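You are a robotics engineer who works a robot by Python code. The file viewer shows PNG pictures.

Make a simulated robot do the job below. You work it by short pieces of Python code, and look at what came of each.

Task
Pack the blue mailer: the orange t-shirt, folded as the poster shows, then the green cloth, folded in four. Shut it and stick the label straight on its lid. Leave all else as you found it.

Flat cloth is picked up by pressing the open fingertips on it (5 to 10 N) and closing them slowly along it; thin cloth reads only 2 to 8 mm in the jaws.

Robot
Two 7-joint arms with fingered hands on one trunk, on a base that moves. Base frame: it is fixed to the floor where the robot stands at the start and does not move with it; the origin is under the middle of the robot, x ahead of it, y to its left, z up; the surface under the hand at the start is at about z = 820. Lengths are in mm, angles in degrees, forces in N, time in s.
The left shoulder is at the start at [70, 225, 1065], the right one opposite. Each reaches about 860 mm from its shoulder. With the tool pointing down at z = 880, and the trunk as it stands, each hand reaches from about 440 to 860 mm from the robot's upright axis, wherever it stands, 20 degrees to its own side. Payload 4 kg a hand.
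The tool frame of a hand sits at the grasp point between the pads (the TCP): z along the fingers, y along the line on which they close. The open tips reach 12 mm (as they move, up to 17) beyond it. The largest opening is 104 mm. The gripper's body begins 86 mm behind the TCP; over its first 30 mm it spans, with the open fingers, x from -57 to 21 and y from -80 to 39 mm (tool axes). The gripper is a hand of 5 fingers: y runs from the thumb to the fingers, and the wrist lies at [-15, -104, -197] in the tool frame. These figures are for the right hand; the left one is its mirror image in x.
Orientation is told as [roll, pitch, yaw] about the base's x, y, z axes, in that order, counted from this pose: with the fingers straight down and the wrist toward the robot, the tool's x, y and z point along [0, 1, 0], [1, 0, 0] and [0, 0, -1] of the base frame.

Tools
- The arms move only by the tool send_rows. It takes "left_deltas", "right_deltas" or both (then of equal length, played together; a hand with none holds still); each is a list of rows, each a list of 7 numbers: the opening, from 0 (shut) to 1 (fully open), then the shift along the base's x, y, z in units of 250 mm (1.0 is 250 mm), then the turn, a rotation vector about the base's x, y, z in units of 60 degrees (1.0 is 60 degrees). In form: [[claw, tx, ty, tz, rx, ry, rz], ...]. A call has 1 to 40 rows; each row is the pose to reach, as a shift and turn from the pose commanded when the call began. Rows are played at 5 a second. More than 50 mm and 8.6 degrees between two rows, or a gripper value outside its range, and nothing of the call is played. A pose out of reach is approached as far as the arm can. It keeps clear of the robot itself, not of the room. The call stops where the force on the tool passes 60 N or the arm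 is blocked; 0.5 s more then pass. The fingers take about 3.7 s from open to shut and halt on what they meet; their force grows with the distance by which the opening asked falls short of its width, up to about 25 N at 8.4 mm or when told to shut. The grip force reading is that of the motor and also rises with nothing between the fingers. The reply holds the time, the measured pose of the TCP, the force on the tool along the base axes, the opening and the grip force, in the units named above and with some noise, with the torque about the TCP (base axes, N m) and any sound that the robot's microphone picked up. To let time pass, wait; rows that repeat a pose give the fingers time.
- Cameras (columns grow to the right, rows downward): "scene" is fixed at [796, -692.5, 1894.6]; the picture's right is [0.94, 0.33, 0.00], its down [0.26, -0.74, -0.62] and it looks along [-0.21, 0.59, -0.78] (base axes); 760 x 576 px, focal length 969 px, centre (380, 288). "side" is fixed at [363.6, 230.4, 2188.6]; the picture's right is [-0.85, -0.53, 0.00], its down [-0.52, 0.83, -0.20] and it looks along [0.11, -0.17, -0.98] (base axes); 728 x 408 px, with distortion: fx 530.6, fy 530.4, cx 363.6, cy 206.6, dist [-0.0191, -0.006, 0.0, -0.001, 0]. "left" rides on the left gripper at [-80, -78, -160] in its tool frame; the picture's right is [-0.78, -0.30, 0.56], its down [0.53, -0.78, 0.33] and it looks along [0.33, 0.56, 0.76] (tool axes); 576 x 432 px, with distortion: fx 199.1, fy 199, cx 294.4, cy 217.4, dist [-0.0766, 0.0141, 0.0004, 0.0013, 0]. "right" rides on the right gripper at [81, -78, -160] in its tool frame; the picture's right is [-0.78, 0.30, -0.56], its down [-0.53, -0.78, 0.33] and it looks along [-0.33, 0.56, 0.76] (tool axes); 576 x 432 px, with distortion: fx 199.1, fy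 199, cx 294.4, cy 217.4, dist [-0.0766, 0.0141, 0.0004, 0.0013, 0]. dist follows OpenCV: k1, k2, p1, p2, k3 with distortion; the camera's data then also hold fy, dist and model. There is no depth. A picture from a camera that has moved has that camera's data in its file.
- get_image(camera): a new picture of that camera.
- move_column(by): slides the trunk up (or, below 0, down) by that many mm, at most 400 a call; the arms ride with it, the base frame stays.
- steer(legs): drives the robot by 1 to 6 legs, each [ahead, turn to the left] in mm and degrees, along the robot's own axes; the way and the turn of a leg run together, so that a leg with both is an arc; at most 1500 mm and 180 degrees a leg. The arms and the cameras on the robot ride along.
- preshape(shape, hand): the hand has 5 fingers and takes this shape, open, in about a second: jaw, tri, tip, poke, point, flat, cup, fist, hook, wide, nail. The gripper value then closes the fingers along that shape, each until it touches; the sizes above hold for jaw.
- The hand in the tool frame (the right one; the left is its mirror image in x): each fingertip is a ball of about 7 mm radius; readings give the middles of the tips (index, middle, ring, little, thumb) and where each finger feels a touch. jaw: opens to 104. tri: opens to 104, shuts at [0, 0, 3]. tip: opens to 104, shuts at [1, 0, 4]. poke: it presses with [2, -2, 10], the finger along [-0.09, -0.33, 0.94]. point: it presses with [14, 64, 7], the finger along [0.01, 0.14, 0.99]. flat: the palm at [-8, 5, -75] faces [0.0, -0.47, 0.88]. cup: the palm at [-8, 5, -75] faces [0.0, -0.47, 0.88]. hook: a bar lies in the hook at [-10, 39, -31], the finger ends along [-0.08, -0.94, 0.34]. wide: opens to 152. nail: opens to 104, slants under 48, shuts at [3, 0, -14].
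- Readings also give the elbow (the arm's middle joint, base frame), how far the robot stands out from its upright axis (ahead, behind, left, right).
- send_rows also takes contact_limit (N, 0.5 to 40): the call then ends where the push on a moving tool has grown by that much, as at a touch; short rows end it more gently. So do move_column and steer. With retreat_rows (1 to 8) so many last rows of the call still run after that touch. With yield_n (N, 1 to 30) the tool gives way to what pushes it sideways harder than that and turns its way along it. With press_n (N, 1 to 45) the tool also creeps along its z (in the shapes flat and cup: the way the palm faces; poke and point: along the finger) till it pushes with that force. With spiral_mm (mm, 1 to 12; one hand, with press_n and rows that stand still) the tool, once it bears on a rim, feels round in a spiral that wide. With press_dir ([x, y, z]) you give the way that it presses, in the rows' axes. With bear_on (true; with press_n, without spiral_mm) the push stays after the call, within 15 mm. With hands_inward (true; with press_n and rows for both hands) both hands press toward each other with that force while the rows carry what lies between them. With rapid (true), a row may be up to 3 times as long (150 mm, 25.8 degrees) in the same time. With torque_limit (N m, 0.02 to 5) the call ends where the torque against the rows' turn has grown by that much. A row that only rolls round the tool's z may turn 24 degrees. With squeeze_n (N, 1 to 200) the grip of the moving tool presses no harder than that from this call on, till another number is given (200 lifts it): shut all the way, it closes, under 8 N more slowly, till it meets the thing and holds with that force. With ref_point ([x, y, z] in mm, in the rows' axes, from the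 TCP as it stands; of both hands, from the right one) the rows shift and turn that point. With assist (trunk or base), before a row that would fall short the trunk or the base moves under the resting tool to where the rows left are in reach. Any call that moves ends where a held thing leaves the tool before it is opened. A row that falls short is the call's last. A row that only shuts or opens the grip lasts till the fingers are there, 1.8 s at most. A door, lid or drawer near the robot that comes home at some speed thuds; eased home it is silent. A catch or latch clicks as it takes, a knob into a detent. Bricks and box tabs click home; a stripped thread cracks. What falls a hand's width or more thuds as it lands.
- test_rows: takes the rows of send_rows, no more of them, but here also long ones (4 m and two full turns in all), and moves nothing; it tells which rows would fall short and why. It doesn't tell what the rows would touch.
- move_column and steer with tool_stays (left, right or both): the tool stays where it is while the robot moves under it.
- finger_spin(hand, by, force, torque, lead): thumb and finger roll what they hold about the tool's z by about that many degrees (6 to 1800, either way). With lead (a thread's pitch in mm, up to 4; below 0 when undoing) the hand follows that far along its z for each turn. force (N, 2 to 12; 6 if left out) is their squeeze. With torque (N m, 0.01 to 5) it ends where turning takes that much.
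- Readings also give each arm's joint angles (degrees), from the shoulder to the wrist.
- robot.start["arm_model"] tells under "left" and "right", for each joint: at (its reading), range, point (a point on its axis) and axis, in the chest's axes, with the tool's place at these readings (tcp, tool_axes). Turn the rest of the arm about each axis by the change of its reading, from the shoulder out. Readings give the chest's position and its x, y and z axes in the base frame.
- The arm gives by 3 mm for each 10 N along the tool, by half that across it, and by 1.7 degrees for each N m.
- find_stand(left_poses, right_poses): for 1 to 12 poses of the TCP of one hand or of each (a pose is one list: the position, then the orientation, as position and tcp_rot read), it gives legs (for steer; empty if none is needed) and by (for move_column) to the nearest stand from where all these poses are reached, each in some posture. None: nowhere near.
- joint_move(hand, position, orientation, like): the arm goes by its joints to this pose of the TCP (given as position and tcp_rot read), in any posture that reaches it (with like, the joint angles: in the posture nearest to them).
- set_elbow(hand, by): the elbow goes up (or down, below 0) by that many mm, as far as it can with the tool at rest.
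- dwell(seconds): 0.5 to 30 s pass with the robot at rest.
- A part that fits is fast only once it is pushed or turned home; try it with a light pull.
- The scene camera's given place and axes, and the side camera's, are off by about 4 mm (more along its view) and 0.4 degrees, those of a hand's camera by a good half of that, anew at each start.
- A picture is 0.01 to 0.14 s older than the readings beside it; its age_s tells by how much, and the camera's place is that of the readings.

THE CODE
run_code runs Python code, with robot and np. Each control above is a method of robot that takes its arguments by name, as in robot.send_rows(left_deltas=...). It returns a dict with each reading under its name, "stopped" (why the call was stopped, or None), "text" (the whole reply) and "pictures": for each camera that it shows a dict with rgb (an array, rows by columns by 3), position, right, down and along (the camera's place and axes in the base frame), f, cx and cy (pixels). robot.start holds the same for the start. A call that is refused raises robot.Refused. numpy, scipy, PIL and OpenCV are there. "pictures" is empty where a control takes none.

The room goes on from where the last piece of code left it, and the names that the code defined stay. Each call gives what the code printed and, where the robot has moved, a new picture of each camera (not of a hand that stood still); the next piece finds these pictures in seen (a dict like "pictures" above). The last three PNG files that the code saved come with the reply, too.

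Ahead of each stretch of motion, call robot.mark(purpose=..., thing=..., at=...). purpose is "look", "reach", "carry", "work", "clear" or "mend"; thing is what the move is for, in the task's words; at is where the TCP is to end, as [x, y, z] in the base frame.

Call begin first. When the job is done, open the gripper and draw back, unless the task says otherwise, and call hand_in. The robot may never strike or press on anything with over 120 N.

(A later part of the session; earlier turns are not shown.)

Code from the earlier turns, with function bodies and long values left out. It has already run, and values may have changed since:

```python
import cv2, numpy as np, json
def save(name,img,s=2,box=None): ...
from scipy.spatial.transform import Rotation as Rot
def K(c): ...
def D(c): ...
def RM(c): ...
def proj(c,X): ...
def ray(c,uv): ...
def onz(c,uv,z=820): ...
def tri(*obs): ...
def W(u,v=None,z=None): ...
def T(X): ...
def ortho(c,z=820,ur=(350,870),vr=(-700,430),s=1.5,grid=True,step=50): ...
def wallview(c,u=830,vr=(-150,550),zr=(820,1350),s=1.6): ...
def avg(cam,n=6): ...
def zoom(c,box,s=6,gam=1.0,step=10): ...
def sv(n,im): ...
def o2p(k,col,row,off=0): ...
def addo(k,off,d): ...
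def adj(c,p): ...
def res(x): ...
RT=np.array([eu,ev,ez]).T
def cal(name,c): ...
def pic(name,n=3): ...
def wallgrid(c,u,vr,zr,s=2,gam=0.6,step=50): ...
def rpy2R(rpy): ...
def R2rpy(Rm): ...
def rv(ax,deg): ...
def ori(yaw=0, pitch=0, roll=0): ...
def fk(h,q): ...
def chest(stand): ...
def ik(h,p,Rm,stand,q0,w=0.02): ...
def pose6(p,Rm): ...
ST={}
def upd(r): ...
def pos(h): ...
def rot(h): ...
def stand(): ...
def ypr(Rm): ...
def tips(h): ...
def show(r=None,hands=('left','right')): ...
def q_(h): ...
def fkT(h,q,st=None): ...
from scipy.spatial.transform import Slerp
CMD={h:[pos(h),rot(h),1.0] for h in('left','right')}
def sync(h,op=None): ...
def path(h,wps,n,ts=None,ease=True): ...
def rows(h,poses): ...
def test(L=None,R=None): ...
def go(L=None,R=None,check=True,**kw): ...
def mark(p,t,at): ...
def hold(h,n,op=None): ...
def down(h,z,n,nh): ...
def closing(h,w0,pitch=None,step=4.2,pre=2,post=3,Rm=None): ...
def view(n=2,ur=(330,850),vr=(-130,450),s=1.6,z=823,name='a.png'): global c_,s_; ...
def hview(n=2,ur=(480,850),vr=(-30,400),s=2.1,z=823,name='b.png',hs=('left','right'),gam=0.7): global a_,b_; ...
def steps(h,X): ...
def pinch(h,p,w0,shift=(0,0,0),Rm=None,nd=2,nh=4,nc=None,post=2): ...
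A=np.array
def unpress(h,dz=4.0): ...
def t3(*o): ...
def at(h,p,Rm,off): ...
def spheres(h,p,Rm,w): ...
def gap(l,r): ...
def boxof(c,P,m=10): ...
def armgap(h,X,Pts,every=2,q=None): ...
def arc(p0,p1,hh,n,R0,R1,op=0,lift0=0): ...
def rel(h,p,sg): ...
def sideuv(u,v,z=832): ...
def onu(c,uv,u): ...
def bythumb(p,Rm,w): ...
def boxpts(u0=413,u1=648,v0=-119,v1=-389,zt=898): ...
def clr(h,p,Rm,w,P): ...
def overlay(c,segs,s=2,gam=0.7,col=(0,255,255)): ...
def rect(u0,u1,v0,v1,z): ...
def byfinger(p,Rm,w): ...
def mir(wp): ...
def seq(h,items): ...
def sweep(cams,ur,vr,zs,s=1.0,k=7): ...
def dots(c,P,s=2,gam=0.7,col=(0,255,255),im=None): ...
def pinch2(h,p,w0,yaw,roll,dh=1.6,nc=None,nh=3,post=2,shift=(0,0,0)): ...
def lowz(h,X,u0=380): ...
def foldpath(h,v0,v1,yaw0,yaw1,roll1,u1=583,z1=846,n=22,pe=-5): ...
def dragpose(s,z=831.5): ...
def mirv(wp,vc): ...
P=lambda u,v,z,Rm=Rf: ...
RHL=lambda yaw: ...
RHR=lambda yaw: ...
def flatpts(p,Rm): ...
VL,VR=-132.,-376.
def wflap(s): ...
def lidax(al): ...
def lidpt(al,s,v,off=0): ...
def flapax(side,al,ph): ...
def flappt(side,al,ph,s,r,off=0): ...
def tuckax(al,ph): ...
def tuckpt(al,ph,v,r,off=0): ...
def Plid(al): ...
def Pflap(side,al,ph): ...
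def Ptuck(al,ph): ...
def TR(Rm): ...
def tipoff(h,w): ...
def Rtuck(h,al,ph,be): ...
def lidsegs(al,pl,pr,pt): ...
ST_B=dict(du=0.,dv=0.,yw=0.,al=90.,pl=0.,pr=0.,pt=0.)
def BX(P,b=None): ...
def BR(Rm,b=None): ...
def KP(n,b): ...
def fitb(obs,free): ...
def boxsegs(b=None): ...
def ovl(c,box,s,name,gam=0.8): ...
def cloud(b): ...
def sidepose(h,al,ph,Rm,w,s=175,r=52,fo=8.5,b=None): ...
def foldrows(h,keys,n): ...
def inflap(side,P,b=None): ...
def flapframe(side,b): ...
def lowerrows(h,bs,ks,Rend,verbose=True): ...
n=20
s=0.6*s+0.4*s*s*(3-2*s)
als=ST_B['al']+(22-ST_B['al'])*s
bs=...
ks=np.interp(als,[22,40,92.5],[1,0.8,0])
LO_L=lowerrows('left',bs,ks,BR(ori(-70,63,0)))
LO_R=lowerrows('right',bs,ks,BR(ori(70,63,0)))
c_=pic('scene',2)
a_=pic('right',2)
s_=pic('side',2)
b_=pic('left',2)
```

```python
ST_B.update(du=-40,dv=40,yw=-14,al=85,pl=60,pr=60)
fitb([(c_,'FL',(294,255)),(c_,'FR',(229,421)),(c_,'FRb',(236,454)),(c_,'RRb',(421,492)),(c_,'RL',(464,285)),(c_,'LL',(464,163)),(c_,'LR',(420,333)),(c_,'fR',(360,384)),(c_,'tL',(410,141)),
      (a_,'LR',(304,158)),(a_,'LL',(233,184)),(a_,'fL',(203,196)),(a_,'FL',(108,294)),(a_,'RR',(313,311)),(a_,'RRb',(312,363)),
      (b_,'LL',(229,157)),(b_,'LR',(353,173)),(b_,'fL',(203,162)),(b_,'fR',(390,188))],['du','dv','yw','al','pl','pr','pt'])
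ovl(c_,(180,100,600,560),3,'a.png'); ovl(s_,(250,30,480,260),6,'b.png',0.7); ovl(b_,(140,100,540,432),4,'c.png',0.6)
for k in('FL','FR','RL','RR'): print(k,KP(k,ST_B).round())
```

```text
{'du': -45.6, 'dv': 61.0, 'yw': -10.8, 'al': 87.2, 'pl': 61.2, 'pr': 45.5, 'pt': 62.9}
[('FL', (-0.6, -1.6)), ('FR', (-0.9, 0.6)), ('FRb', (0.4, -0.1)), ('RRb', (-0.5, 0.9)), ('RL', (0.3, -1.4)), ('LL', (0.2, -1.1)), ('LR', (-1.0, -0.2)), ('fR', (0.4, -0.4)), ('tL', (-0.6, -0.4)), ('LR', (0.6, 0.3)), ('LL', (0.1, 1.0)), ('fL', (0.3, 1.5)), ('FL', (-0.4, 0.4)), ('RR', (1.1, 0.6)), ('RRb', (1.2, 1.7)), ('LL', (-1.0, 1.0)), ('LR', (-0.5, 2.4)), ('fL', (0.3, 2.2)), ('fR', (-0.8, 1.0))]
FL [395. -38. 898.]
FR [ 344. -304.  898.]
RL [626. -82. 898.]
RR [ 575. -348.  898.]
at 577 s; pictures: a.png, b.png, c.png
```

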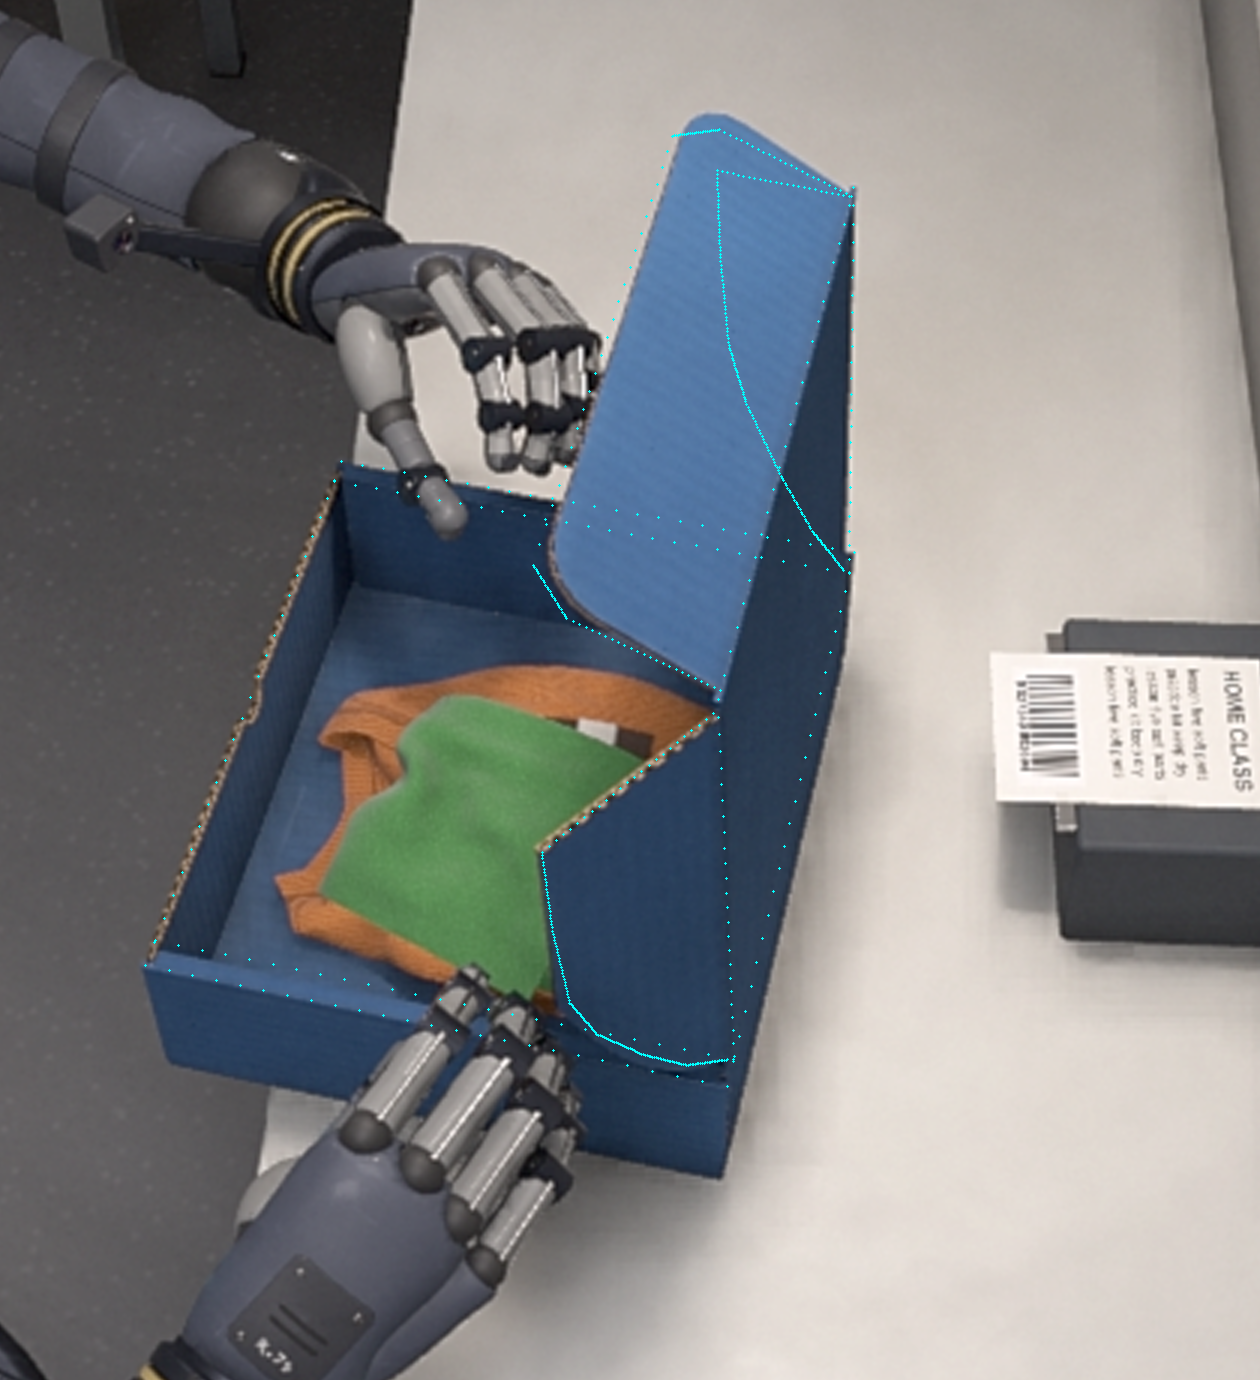

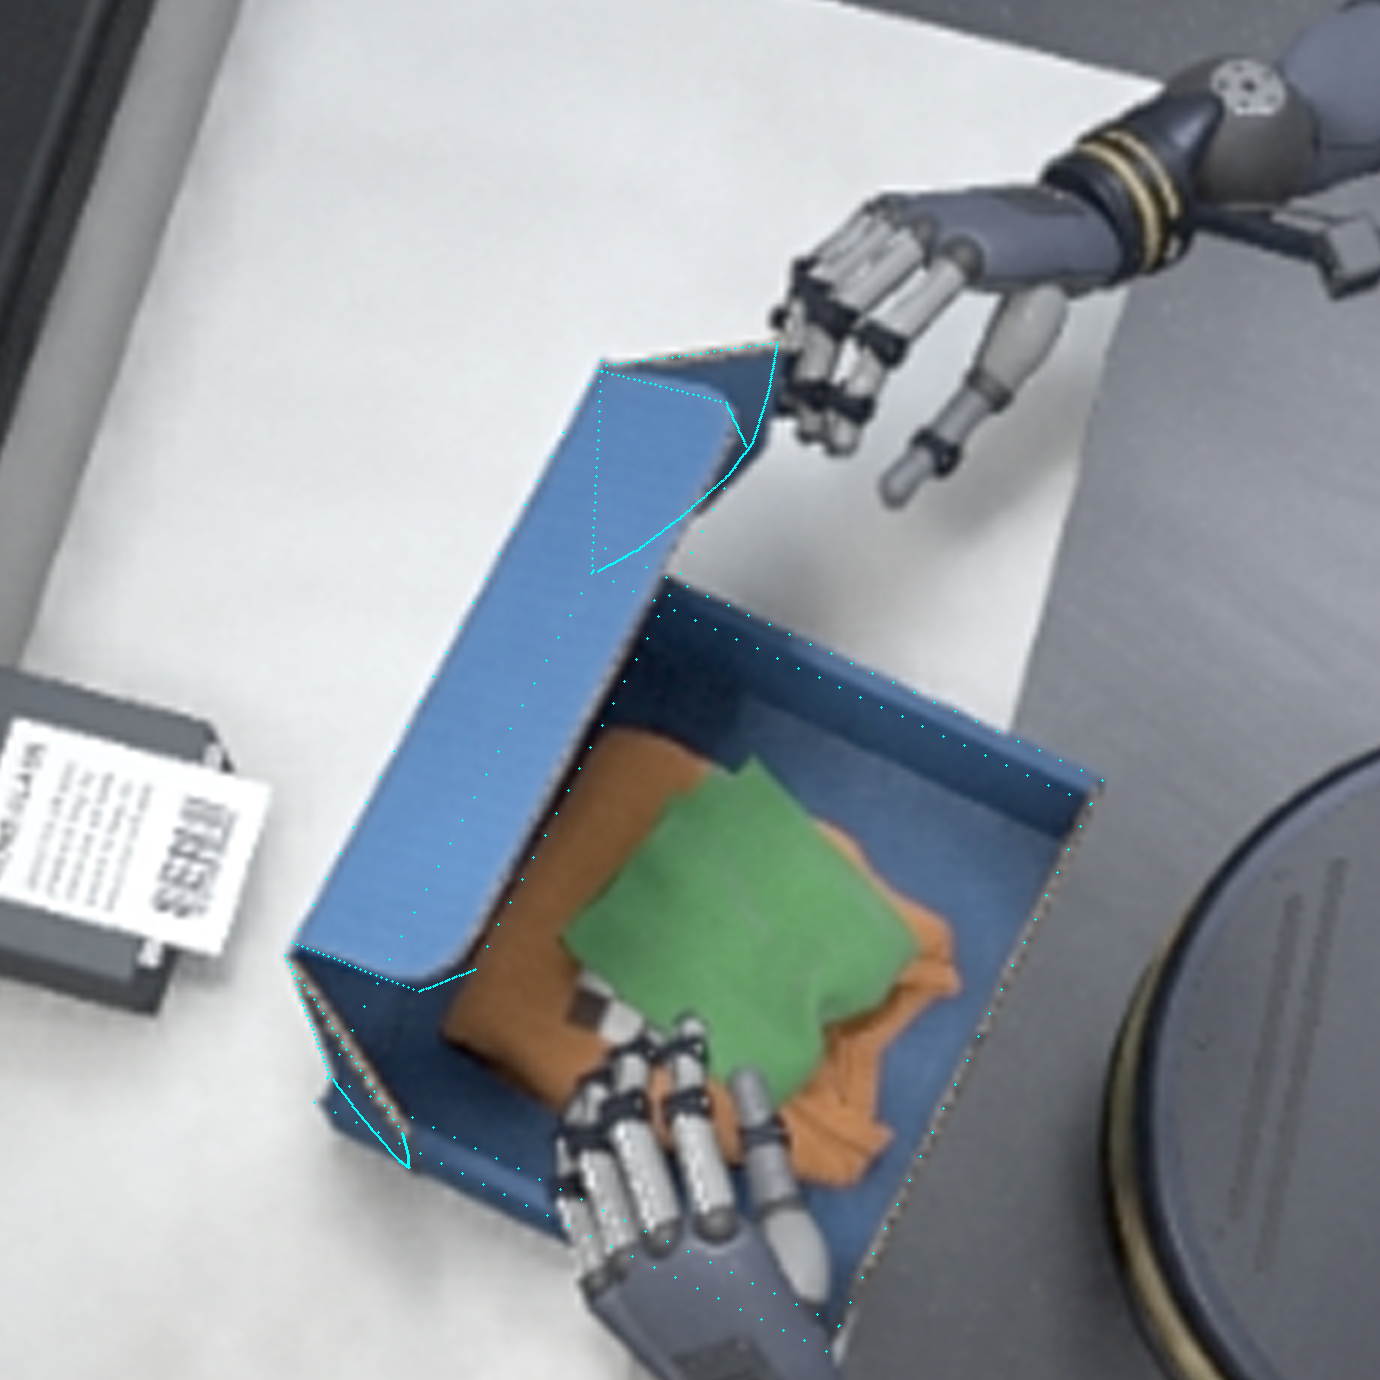

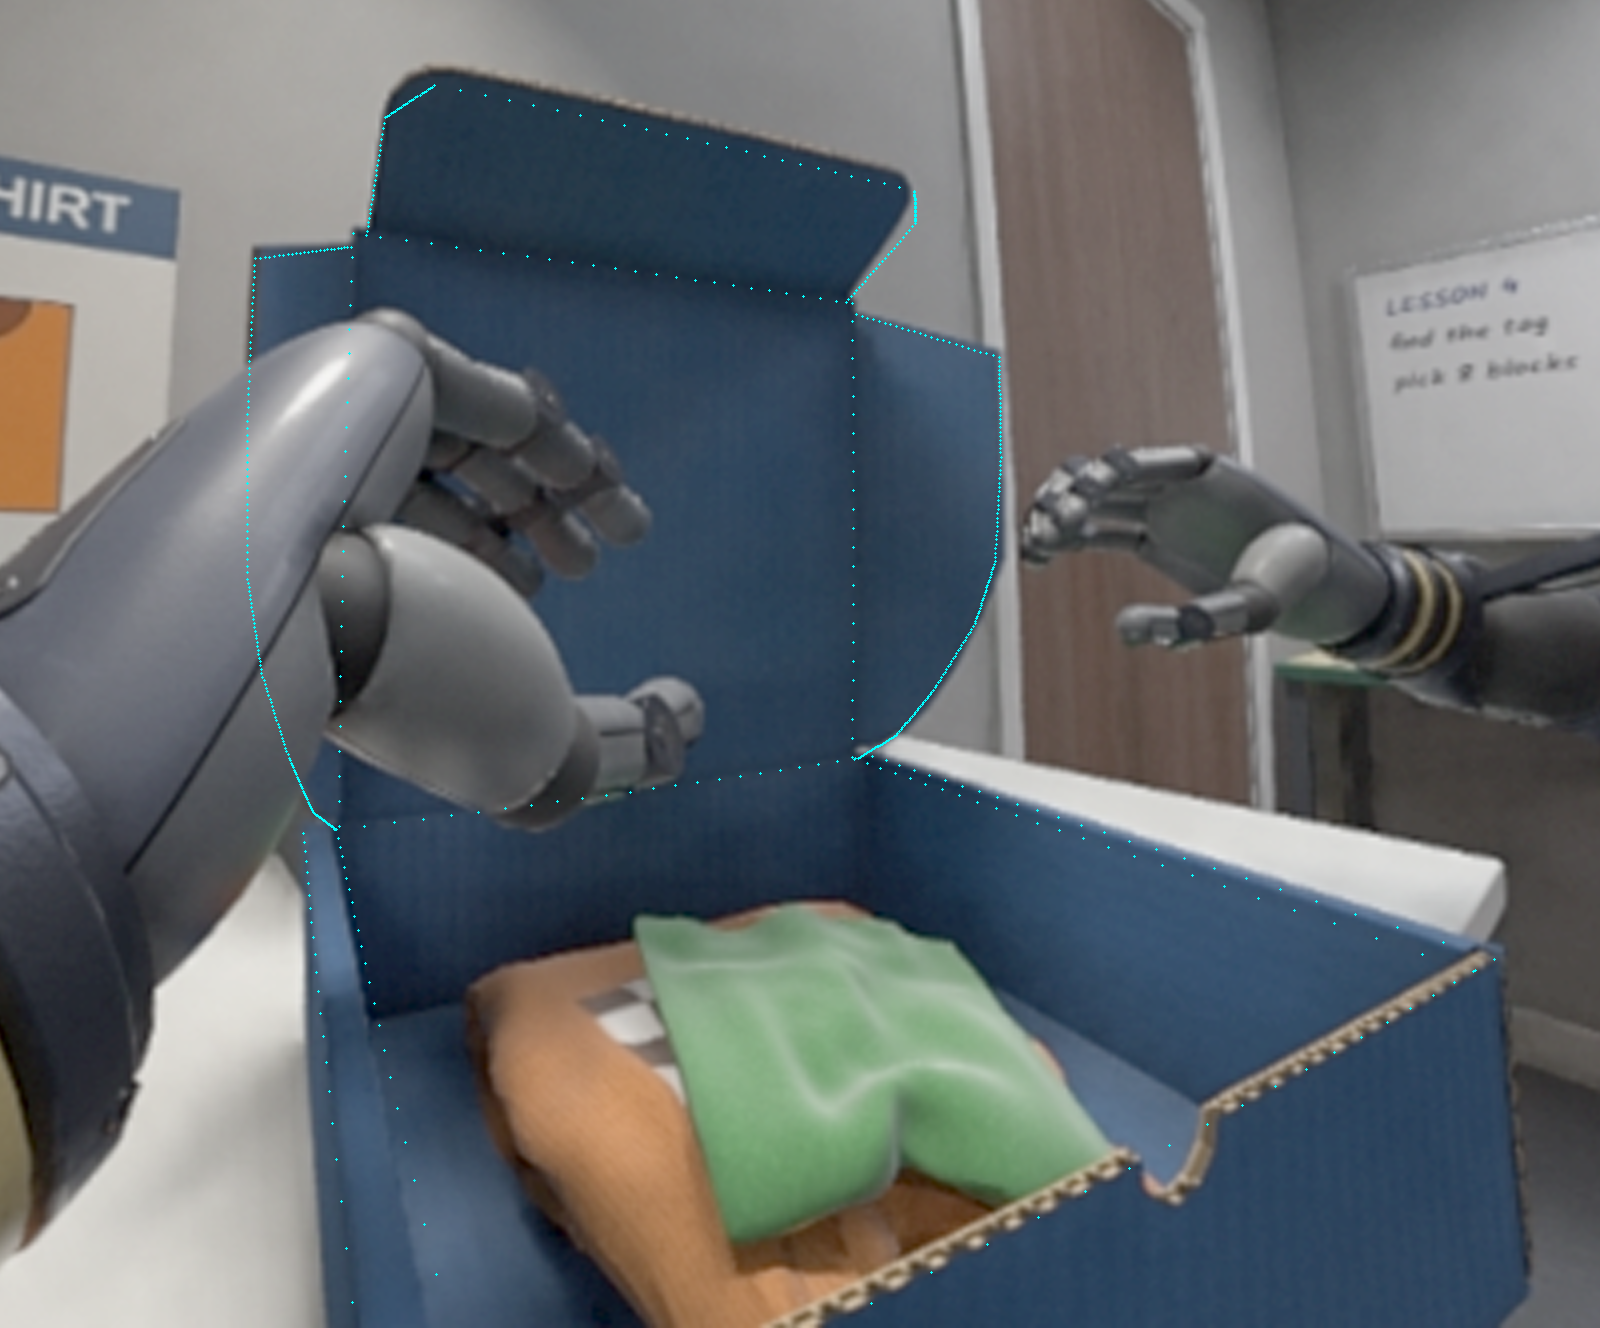

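```python
ST_B['pt']=57.
def Rlid(al,Rm): return RT@rv([0,1,0],-(90-al))@RT.T@Rm
def cornerpose(h,b,s,r,yaw,pitch,roll=0,fo=11):
    side='L' if h=='left' else 'R'; sg=1 if h=='left' else -1
    Rm=BR(Rlid(b['al'],ori(-sg*yaw,pitch,-sg*roll)),b); ph=b['pl' if side=='L' else 'pr']
    th=BX(flappt(side,b['al'],ph,s,r,fo),b); cl=cloud(b); Pl=np.vstack([cl['lid'],cl['T']])
    w=104
    while w>10:
        p=at(h,th,Rm,(0,-w/2-7,2.5)); S,rr=spheres(h,p,Rm,w); d=np.linalg.norm(S[:20,None]-Pl[None],axis=2).min(1)-rr[:20]
        if d.min()<1: break
        w-=1.5
    return p,Rm,w,int(d.argmin()),S,rr,cl
def inlid(P,b):
    o=BX(lidpt(b['al'],0,VL),b); M=np.c_[BX(lidpt(b['al'],1,VL),b)-o,BX(lidpt(b['al'],0,VL-1),b)-o,BX(lidpt(b['al'],0,VL,1),b)-o]
    return (P-o)@M
B0=dict(ST_B,du=0,dv=-15,yw=1)
for h in('left','right'):
    q=q_(h); side='L' if h=='left' else 'R'
    for al,ph,s,r,yaw,pit,rol in[(87,45,160,54,62,22,0),(64,45,160,54,62,15,0),(60,75,160,53,48,10,0),(56,102,160,52,36,5,0),(40,102,160,52,36,-5,0),(24,102,160,50,36,-15,0)]:
        b=dict(B0,al=al,pl=ph,pr=ph); p,Rm,w,ic,S,rr,cl=cornerpose(h,b,s,r,yaw,pit,rol)
        dF=np.linalg.norm(S[:,None]-cl[side][None],axis=2).min(1)-rr; dL=np.linalg.norm(S[20:,None]-np.vstack([cl['lid'],cl['T']])[None],axis=2).min(1)-rr[20:]
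        q,e,pts=ik(h,p,Rm,stand(),q); ix=inlid(S[0],b); 
        if h=='right': ix[1]=244-ix[1]
        print(h,al,ph,p.round(),ypr(Rm).round(),'w',w,'c',ic,'idx',ix.round(),'flap',dF[24:28].round(),dF[:24].min().round(),'body',dL.min().round(),20+dL.argmin(),'box',clr(h,p,Rm,w,cl['box']),q.round(),round(e,1),pts[5].round())
```

```text
left 87 45 [ 628. -140. 1080.] [-62.  23.   3.] w 87.5 c 0 idx [198.  40.   9.] flap [ 3.  6.  2. 18.] 23.0 body 23.0 20 box (154, 24) [ 85.  47. -67.  71. -60.  61. 132.] 0.0 [ 550.   16. 1220.]
left 64 45 [ 563. -146. 1055.] [-70.  26.  25.] w 93.5 c 2 idx [187.  49.  13.] flap [ 3.  6. -0. 15.] 20.0 body 12.0 20 box (127, 24) [ 77.  65. -68. 104. -73.  36. 133.] 0.0 [ 437.   -7. 1176.]
left 60 75 [ 548. -161. 1041.] [-56.  29.  25.] w 92.0 c 3 idx [178.  57.  17.] flap [ 3.  9.  1. 13.] 11.0 body -9.0 20 box (108, 24) [  52.   61.  -42.  118. -115.   41.  172.] 0.1 [ 389.  -52. 1153.]
left 56 102 [ 541. -175. 1029.] [-42.  32.  23.] w 81.5 c 3 idx [168.  61.  20.] flap [ 3. 11.  3. 12.] 7.0 body -17.0 20 box (96, 24) [  30.   32.  -13.  126. -141.   68.  172.] 0.0 [ 361.  -94. 1134.]
left 40 102 [ 517. -176.  991.] [-44.  34.  33.] w 84.5 c 4 idx [151.  63.  23.] flap [ 3.  9. -4.  5.] 1.0 body -15.0 20 box (55, 24) [  15.   30.  -13.  133. -158.   59.  170.] 0.0 [ 319. -117. 1076.]
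left 24 102 [ 500. -170.  943.] [-45.  37.  43.] w 66.5 c 0 idx [139.  50.   8.] flap [ 3.  7. -6.  2.] -3.0 body -18.0 20 box (11, 24) [  -3.    7.   -3.  134. -164.   46.  142.] 0.0 [ 287. -133. 1003.]
right 87 45 [ 632. -394. 1080.] [64. 23. -3.] w 87.5 c 0 idx [198.  40.   9.] flap [ 3.  6.  2. 18.] 23.0 body 22.0 20 box (154, 24) [ 78.  33. -57.  83. -89.  56. 160.] 0.0 [ 560. -554. 1220.]
right 64 45 [ 567. -391. 1055.] [ 72.  26. -25.] w 93.5 c 2 idx [187.  49.  13.] flap [ 3.  6. -0. 15.] 20.0 body 12.0 20 box (127, 24) [  63.   39.  -49.  112. -121.   53.  172.] 0.0 [ 446. -534. 1176.]
right 60 75 [ 552. -377. 1041.] [ 58.  29. -25.] w 92.0 c 3 idx [178.  57.  17.] flap [ 3.  9.  1. 13.] 11.0 body -9.0 20 box (108, 24) [  41.   15.  -28.  121. -153.   76.  172.] 0.0 [ 396. -491. 1153.]
right 56 102 [ 544. -363. 1029.] [ 44.  32. -23.] w 81.5 c 3 idx [168.  61.  20.] flap [ 3. 11.  3. 12.] 7.0 body -17.0 20 box (96, 24) [  35.    6.  -25.  122. -164.   79.  172.] 22.4 [ 383. -475. 1139.]
right 40 102 [ 520. -362.  991.] [ 46.  34. -33.] w 84.5 c 4 idx [151.  63.  23.] flap [ 3.  9. -4.  5.] 1.0 body -15.0 20 box (55, 24) [  28.   14.  -29.  127. -164.   69.  172.] 51.5 [ 360. -487. 1095.]
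right 24 102 [ 503. -369.  943.] [ 47.  37. -43.] w 66.5 c 0 idx [139.  50.   8.] flap [ 3.  7. -6.  2.] -3.0 body -18.0 20 box (11, 24) [ -12.  -23.  -14.  126. -164.   32.  110.] 39.6 [ 296. -456.  967.]
at 577 s; pictures: none, as the robot has not moved
```

```python
from scipy.spatial import cKDTree
def Rcorner(h,b,psi,be,tilt=0):
    # psi: closing line turned inward; be: fingers turned toward the hinge; tilt: fingers' side nearer the lid's front edge
    p=np.radians(psi);t=np.radians(tilt);bb=np.radians(be)
    y=A([np.cos(p),-np.sin(p),0]);z0=A([-np.sin(p),-np.cos(p),0]);e=A([0,0,1.])
    y2=np.cos(t)*y+np.sin(t)*e;e2=np.cos(t)*e-np.sin(t)*y; z=np.cos(bb)*z0-np.sin(bb)*e2
    if h=='right': y2=y2*[1,-1,1];z=z*[1,-1,1]
    return BR(Rlid(b['al'],RT@np.c_[np.cross(y2,z),y2,z]),b)
def trees(b):
    cl=cloud(b); return {'lid':cKDTree(np.vstack([cl['lid'],cl['T']])),'L':cKDTree(cl['L']),'R':cKDTree(cl['R']),'box':cKDTree(cl['box'])}
def corner2(h,b,tr,s,r,Rm,fo=11):
    side='L' if h=='left' else 'R'; th=BX(flappt(side,b['al'],b['pl' if side=='L' else 'pr'],s,r,fo),b); w=104.
    while w>10:
        p=at(h,th,Rm,(0,-w/2-7,2.5)); S,rr=spheres(h,p,Rm,w); d=tr['lid'].query(S)[0]-rr
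        if d[:20].min()<1.5: break
        w-=max(0.5,d[:20].min()-1.2)
    dF=tr[side].query(S)[0]-rr; ix=inlid(S[0],b)
    if h=='right': ix[1]=244-ix[1]
    return dict(p=p,w=w,c=int(d[:20].argmin()),ix=ix,body=d[20:].min(),thb=dF[25:28].min(),fing=dF[:24].min(),box=(tr['box'].query(S)[0]-rr).min(),low=(S[:,2]-rr).min(),wr=S[23])
QL=A([60,45,-45,80,70,-60,60.])
for al,ph,s,r in[(87,45,175,54),(64,45,175,54),(56,102,175,52),(24,102,175,50)]:
    b=dict(B0,al=al,pl=ph,pr=ph); tr=trees(b); res=[]
    for psi in range(15,75,10):
        for be in range(0,91,15):
            for tilt in(-15,0,15,30):
                Rm=Rcorner('left',b,psi,be,tilt); o=corner2('left',b,tr,s,r,Rm)
                if o['w']<100 and o['c'] in(0,1,5,6,10) and o['ix'][1]>10 and o['ix'][0]<222 and o['body']>12 and o['thb']>1.5 and o['fing']>5 and o['box']>8 and o['low']>850:
                    q,e,pts=ik('left',o['p'],Rm,stand(),QL); res.append((abs(q[5])+5*e,psi,be,tilt,round(o['w']),o['c'],o['ix'].round(),round(o['body']),round(o['thb']),o['wr'].round(),q.round(),round(e,1)))
    res.sort(key=lambda x:x[0]); print('al',al,'ph',ph,len(res))
    for x in res[:9]: print('  ',x[1:])
```

```text
al 87 ph 45 39
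   (55, 90, 30, 75, 0, array([219.,  21.,   9.]), 41, 5, array([ 521.,   31., 1211.]), array([ 62.,  40., -27.,  79.,  95., -68., -38.]), np.float64(0.0))
   (55, 90, 15, 67, 0, array([195.,  21.,   9.]), 27, 4, array([ 542.,    1., 1245.]), array([ 73.,  39., -38.,  74.,  90., -77., -32.]), np.float64(0.0))
   (55, 75, 30, 76, 0, array([221.,  21.,   9.]), 47, 8, array([ 567.,   57., 1204.]), array([ 67.,  33., -23.,  62., 101., -82., -41.]), np.float64(0.0))
   (65, 90, 15, 96, 0, array([203.,  53.,   9.]), 20, 6, array([ 566.,   -4., 1250.]), array([ 75.,  34., -36.,  67.,  93., -84., -43.]), np.float64(0.0))
   (55, 90, 0, 64, 0, array([175.,  21.,   9.]), 14, 3, array([ 569.,  -38., 1270.]), array([ 81.,  34., -47.,  67.,  84., -86., -30.]), np.float64(0.0))
   (55, 75, 15, 67, 0, array([197.,  21.,   9.]), 39, 8, array([ 585.,   28., 1237.]), array([ 76.,  32., -34.,  57.,  95., -88., -36.]), np.float64(0.0))
   (55, 75, 0, 64, 0, array([176.,  21.,   9.]), 24, 7, array([ 611.,   -8., 1262.]), array([ 84.,  27., -42.,  48.,  88., -95., -33.]), np.float64(0.0))
   (65, 75, 15, 97, 0, array([205.,  53.,   9.]), 29, 10, array([ 614.,   15., 1243.]), array([ 81.,  26., -33.,  45.,  95., -96., -46.]), np.float64(0.0))
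   (55, 60, 15, 66, 0, array([198.,  20.,   9.]), 47, 11, array([ 628.,   51., 1217.]), array([ 83.,  24., -30.,  32.,  96., -99., -41.]), np.float64(0.1))
al 64 ph 45 39
   (55, 90, 15, 67, 0, array([195.,  21.,   9.]), 27, 4, array([ 415.,   -2., 1178.]), array([ 50.,  59., -32., 109.,  88., -48., -33.]), np.float64(0.0))
   (55, 90, 30, 75, 0, array([219.,  21.,   9.]), 41, 5, array([ 409.,   29., 1139.]), array([ 31.,  45.,  -6., 107.,  95., -53., -51.]), np.float64(0.0))
   (65, 90, 15, 96, 0, array([203.,  53.,   9.]), 20, 6, array([ 435.,   -7., 1192.]), array([ 52.,  52., -29., 104.,  92., -59., -44.]), np.float64(0.0))
   (55, 90, 0, 64, 0, array([175.,  21.,   9.]), 14, 3, array([ 430.,  -41., 1211.]), array([ 65.,  56., -46., 107.,  78., -61., -20.]), np.float64(0.0))
   (55, 75, 15, 67, 0, array([197.,  21.,   9.]), 39, 8, array([ 458.,   26., 1188.]), array([ 50.,  49., -23.,  97.,  97., -67., -38.]), np.float64(0.0))
   (55, 75, 30, 76, 0, array([221.,  21.,   9.]), 47, 8, array([ 453.,   55., 1151.]), array([ 40.,  40.,  -6.,  95., 103., -70., -51.]), np.float64(0.0))
   (55, 75, 0, 64, 0, array([176.,  21.,   9.]), 24, 7, array([ 472.,  -11., 1220.]), array([ 64.,  50., -38.,  95.,  90., -72., -26.]), np.float64(0.0))
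   (65, 75, 15, 97, 0, array([205.,  53.,   9.]), 29, 10, array([ 482.,   13., 1204.]), array([ 56.,  44., -25.,  91.,  99., -76., -45.]), np.float64(0.0))
   (65, 75, 0, 92, 0, array([176.,  53.,   9.]), 14, 9, array([ 492.,  -28., 1230.]), array([ 67.,  45., -39.,  91.,  91., -78., -34.]), np.float64(0.0))
al 56 ph 102 60
   (25, 75, 30, 69, 0, array([217.,  36.,   9.]), 12, 15, array([ 339.,  -28., 1064.]), array([ 18.,  63., -22., 124.,  32.,  -8.,  28.]), np.float64(0.0))
   (15, 60, 15, 55, 0, array([195.,  22.,   9.]), 28, 15, array([ 358.,  -13., 1089.]), array([ 40.,  72., -44., 121.,  49., -10.,  39.]), np.float64(0.0))
   (15, 60, 0, 51, 0, array([178.,  22.,   9.]), 24, 13, array([ 376.,  -22., 1129.]), array([ 49.,  68., -45., 119.,  67., -30.,  31.]), np.float64(0.0))
   (15, 60, 30, 63, 0, array([216.,  22.,   9.]), 32, 16, array([ 352.,   -5., 1047.]), array([ 10.,  37.,   2., 119.,  89., -31., -31.]), np.float64(0.0))
   (25, 60, 15, 60, 0, array([197.,  35.,   9.]), 23, 16, array([ 381.,   -2., 1105.]), array([ 27.,  58., -19., 116.,  89., -32., -12.]), np.float64(0.0))
   (25, 60, 0, 57, 0, array([178.,  35.,   9.]), 14, 14, array([ 397.,  -18., 1143.]), array([ 48.,  63., -39., 114.,  82., -39.,   9.]), np.float64(0.0))
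   (15, 45, 0, 52, 0, array([179.,  21.,   9.]), 35, 16, array([ 404.,   16., 1106.]), array([ 29.,  54., -17., 110.,  93., -43.,   3.]), np.float64(0.0))
   (25, 60, 30, 70, 0, array([219.,  35.,   9.]), 30, 17, array([ 376.,   10., 1065.]), array([ 16.,  32.,   5., 114.,  94., -47., -39.]), np.float64(0.0))
   (15, 45, 15, 55, 0, array([197.,  21.,   9.]), 42, 17, array([ 392.,   23., 1071.]), array([ 19.,  38.,   0., 110.,  95., -48., -18.]), np.float64(0.0))
al 24 ph 102 57
   (25, 60, 0, 55, 0, array([178.,  34.,   9.]), 15, 14, array([306., -19., 977.]), array([  1.,  63., -21., 123.,  36.,   5.,  14.]), np.float64(0.2))
   (15, 60, 0, 50, 0, array([178.,  21.,   9.]), 24, 13, array([295., -23., 954.]), array([ -4.,  61., -20., 122.,  63.,  11., -10.]), np.float64(0.3))
   (35, 60, 15, 67, 0, array([198.,  48.,   9.]), 18, 17, array([323.,   2., 963.]), array([ 21.,  73., -47., 117.,  34.,  26.,   8.]), np.float64(0.0))
   (15, 45, 0, 50, 0, array([179.,  21.,   9.]), 36, 16, array([331.,  15., 949.]), array([ 23.,  73., -50., 113.,  43.,  28.,  27.]), np.float64(0.0))
   (25, 60, 15, 58, 0, array([196.,  34.,   9.]), 24, 16, array([312.,  -2., 935.]), array([  6.,  66., -33., 116.,  37.,  29.,   6.]), np.float64(0.0))
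   (15, 60, 15, 53, 0, array([195.,  21.,   9.]), 29, 15, array([302., -13., 910.]), array([ -4.,  58., -23., 115.,  35.,  30.,   7.]), np.float64(0.0))
   (35, 45, -15, 64, 0, array([159.,  47.,   9.]), 16, 15, array([ 358.,   -9., 1039.]), array([ 15.,  58., -19., 118.,  91., -32., -27.]), np.float64(0.0))
   (25, 45, -15, 56, 0, array([161.,  33.,   9.]), 24, 15, array([ 345.,    2., 1013.]), array([  4.,  44.,  -3., 118.,  90., -38., -29.]), np.float64(0.0))
   (25, 45, 15, 58, 0, array([197.,  33.,   9.]), 33, 19, array([352.,  30., 944.]), array([ 32.,  72., -59., 107.,  27.,  40.,  30.]), np.float64(0.0))
at 577 s; pictures: none, as the robot has not moved
```

```python
def wallpose(h,b,up=0,w=12,u=500,pitch=24,yaw=80):
    sg=1 if h=='left' else -1; Rm=BR(ori(-sg*yaw,pitch,0),b)
    return at(h,BX(A([u,-124.5 if h=='left' else -383.5,880+up]),b),Rm,(0,0,3)),Rm,w/104
stages=[(87,45,175,54,55,72,15),(75,45,175,54,55,70,15),(64,45,175,54,55,66,15),(60,75,175,53,40,62,12),(56,102,175,52,24,58,8),(40,102,175,51,24,54,4),(24,102,175,50,24,50,0)]
SEQ={}
for h in('left','right'):
    X=[wallpose(h,ST_B,45,40),wallpose(h,ST_B),wallpose(h,B0),wallpose(h,B0,60,40)]
    for al,ph,s,r,psi,be,tl in stages:
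        b=dict(B0,al=al,pl=ph,pr=ph); Rm=Rcorner(h,b,psi,be,tl); o=corner2(h,b,trees(b),s,r,Rm); X.append((o['p'],Rm,o['w']/104))
    SEQ[h]=X; q=QL.copy()
    for p,Rm,w in X:
        q,e,pts=ik(h,p,Rm,stand(),q); print(h,p.round(),ypr(Rm).round(),round(w*104),q.round(),round(e,1))
test(L=SEQ['left']); test(R=SEQ['right'])
```

```text
left [479. -59. 928.] [-91.  24.   0.] 40 [  42.   46.  -19.   74.  112. -100.  -76.] 0.0
left [479. -59. 883.] [-91.  24.   0.] 12 [ 39.  44. -20.  71. 110. -99. -81.] 0.0
left [ 498. -139.  883.] [-79.  24.   0.] 12 [ 33.  41. -19.  86. 103. -81. -65.] 0.0
left [ 498. -139.  943.] [-79.  24.   0.] 40 [ 38.  43. -19.  90. 105. -84. -58.] 0.0
left [ 628. -130. 1086.] [-55.  17. -15.] 66 [ 76.  29. -29.  53.  93. -92. -36.] 0.0
left [ 589. -131. 1078.] [-58.  23.  -7.] 66 [ 63.  37. -23.  75.  95. -85. -35.] 0.0
left [ 556. -131. 1064.] [-63.  28.   0.] 66 [ 52.  41. -16.  88.  98. -80. -39.] 0.0
left [ 538. -147. 1051.] [-48.  34.  -5.] 68 [ 38.  43. -10. 103.  90. -67. -23.] 0.0
left [ 527. -160. 1039.] [-30.  38. -15.] 58 [ 26.  40.  -4. 115.  77. -57.  -7.] 0.0
left [ 496. -160.  999.] [-36.  48.  -8.] 55 [  9.  35.   5. 119.  84. -49. -27.] 0.0
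left [ 477. -160.  953.] [-47.  57.   2.] 54 [ -1.  24.  11. 117.  96. -50. -57.] 0.0
right [ 430. -316.  928.] [69. 24.  0.] 40 [ 56.  39. -67. 121.  57. -42.  12.] 0.0
right [ 430. -316.  883.] [69. 24.  0.] 12 [ 51.  39. -70. 118.  54. -38.   9.] 0.0
right [ 502. -400.  883.] [81. 24.  0.] 12 [ 45.  40. -50.  99.  97. -52. -45.] 0.0
right [ 502. -400.  943.] [81. 24.  0.] 40 [ 51.  41. -49. 102.  98. -56. -37.] 0.0
right [ 633. -404. 1086.] [57. 17. 15.] 66 [ 79.  27. -51.  69.  98. -70. -16.] 0.0
right [ 594. -405. 1078.] [60. 23.  7.] 66 [ 72.  35. -49.  88.  92. -61. -13.] 0.0
right [ 561. -406. 1064.] [65. 28. -0.] 66 [ 65.  41. -48. 101.  89. -54. -14.] 0.0
right [ 542. -391. 1051.] [50. 34.  5.] 68 [ 55.  41. -43. 114.  65. -48.  11.] 0.0
right [ 531. -378. 1039.] [32. 38. 15.] 58 [ 42.  34. -36. 122.  39. -52.  32.] 0.0
right [ 499. -379.  999.] [38. 48.  8.] 55 [ 26.  37. -35. 128.  27. -37.  27.] 0.0
right [ 480. -380.  953.] [49. 57. -2.] 54 [ 13.  37. -35. 125.  18. -17.  20.] 0.0
test: every row is in reach
test: every row is in reach
at 577 s; pictures: scene, side
```

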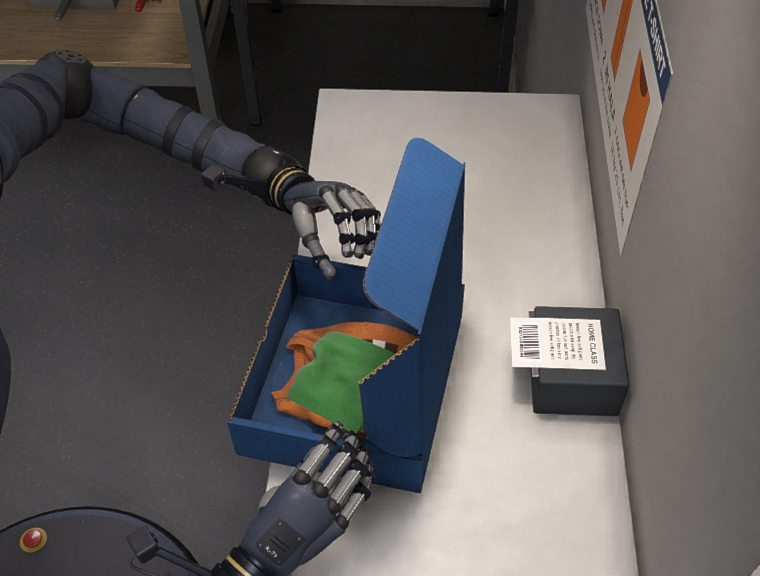

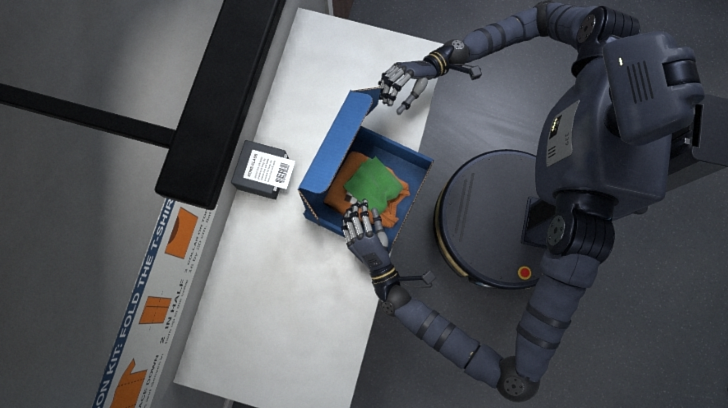

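```python
cl=cloud(ST_B); ALL=np.vstack(list(cl.values()))
XX={}
for h in('left','right'):
    p1,Rm,_=wallpose(h,ST_B,48); p2,_,_=wallpose(h,ST_B)
    X=path(h,[(p1,Rm,42),(p2,Rm,34)],13)+seq(h,[(p2,Rm,26),(p2,Rm,18),(p2,Rm,10),(p2,Rm,0),(p2,Rm,0)])
    print(h,steps(h,X),[clr(h,x[0],x[1],x[2]*104,ALL) for x in X[:13]]); XX[h]=X
```

```text
left (np.float64(23.8), np.float64(7.7)) [(43, 17), (39, 17), (34, 17), (30, 17), (26, 17), (24, 17), (23, 17), (24, 18), (24, 18), (23, 24), (17, 24), (10, 24), (-2, 15)]
right (np.float64(22.0), np.float64(6.6)) [(10, 10), (10, 10), (9, 15), (10, 16), (10, 17), (13, 17), (21, 18), (27, 19), (29, 24), (22, 24), (14, 24), (8, 10), (-2, 15)]
at 577 s; pictures: none, as the robot has not moved
```

```python
for h,yw in(('left',82),('right',86)):
    p1,Rm,_=wallpose(h,ST_B,48,yaw=yw,pitch=22); p2,_,_=wallpose(h,ST_B,yaw=yw,pitch=22)
    X=path(h,[(p1,Rm,44),(p2,Rm,39)],14)+seq(h,[(p2,Rm,30),(p2,Rm,22),(p2,Rm,14),(p2,Rm,0),(p2,Rm,0)])
    print(h,steps(h,X),[clr(h,x[0],x[1],x[2]*104,ALL) for x in X[10:14]]); XX[h]=X
mark('mend','blue mailer',XX['right'][-1][0])
r=go(L=XX['left'],R=XX['right'],squeeze_n=8)
print(tips('left'),tips('right'))
c_=pic('scene',2);s_=pic('side',2)
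ovl(c_,(180,100,600,560),3,'a.png')
```

```text
left (np.float64(23.2), np.float64(7.4)) [(22, 19), (17, 24), (12, 24), (1, 15)]
right (np.float64(21.4), np.float64(6.5)) [(22, 24), (15, 24), (12, 10), (3, 15)]
test: every row is in reach
t 582.8 stopped: None
  > left_mean force: [-0.66, -0.43, -0.12]
  > left_touch: [[-4.9, 6.4, -0.1], [12.1, 8.5, 1.8], [28.2, 11.3, -2.8], [43.0, 17.0, -11.8], [-1.5, -5.2, 3.6]]
  > right_mean force: [0.19, -0.95, 0.37]
  > right_touch: [[6.1, 4.8, -0.7], [-11.4, 6.1, 0.9], [-27.7, 8.2, -2.7], [-43.2, 13.1, -11.9], [0.3, -6.8, 4.0]]
  > left joints allow a turn about the tool's z of: [280.0, -60.0]
  > right joints allow a turn about the tool's z of: [150.0, -300.0]
stand [ -20.9 -374.2    2.9 1147. ]
left [479.1 -59.4 882.4] ypr [-92.9  21.8  -0.1] F [-0.9  1.2  0.3] w 15.1 g 8.2 elbow [ 193.  127. 1045.] q [ 56.  56. -56.  71. -50.  86.  90.]
right [ 429.5 -316.1  881.9] ypr [75.2 21.6 -0.1] F [-0.3 -2.6  0.3] w 14.8 g 8.0 elbow [ 354. -738. 1199.] q [ 103.   31. -129.  115.  -17.   -8.  108.]
[[471.9 -69.4 885.2]
 [489.1 -73.8 883.7]
 [507.  -75.  888.2]
 [520.7 -77.1 902.2]
 [479.6 -50.1 876.3]] [[ 425.6 -304.9  884.2]
 [ 442.8 -307.4  883.5]
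 [ 460.  -311.6  887. ]
 [ 474.1 -315.2  900.3]
 [ 427.4 -326.1  875.5]]
at 583 s; pictures: scene, right, left, side, a.png
```

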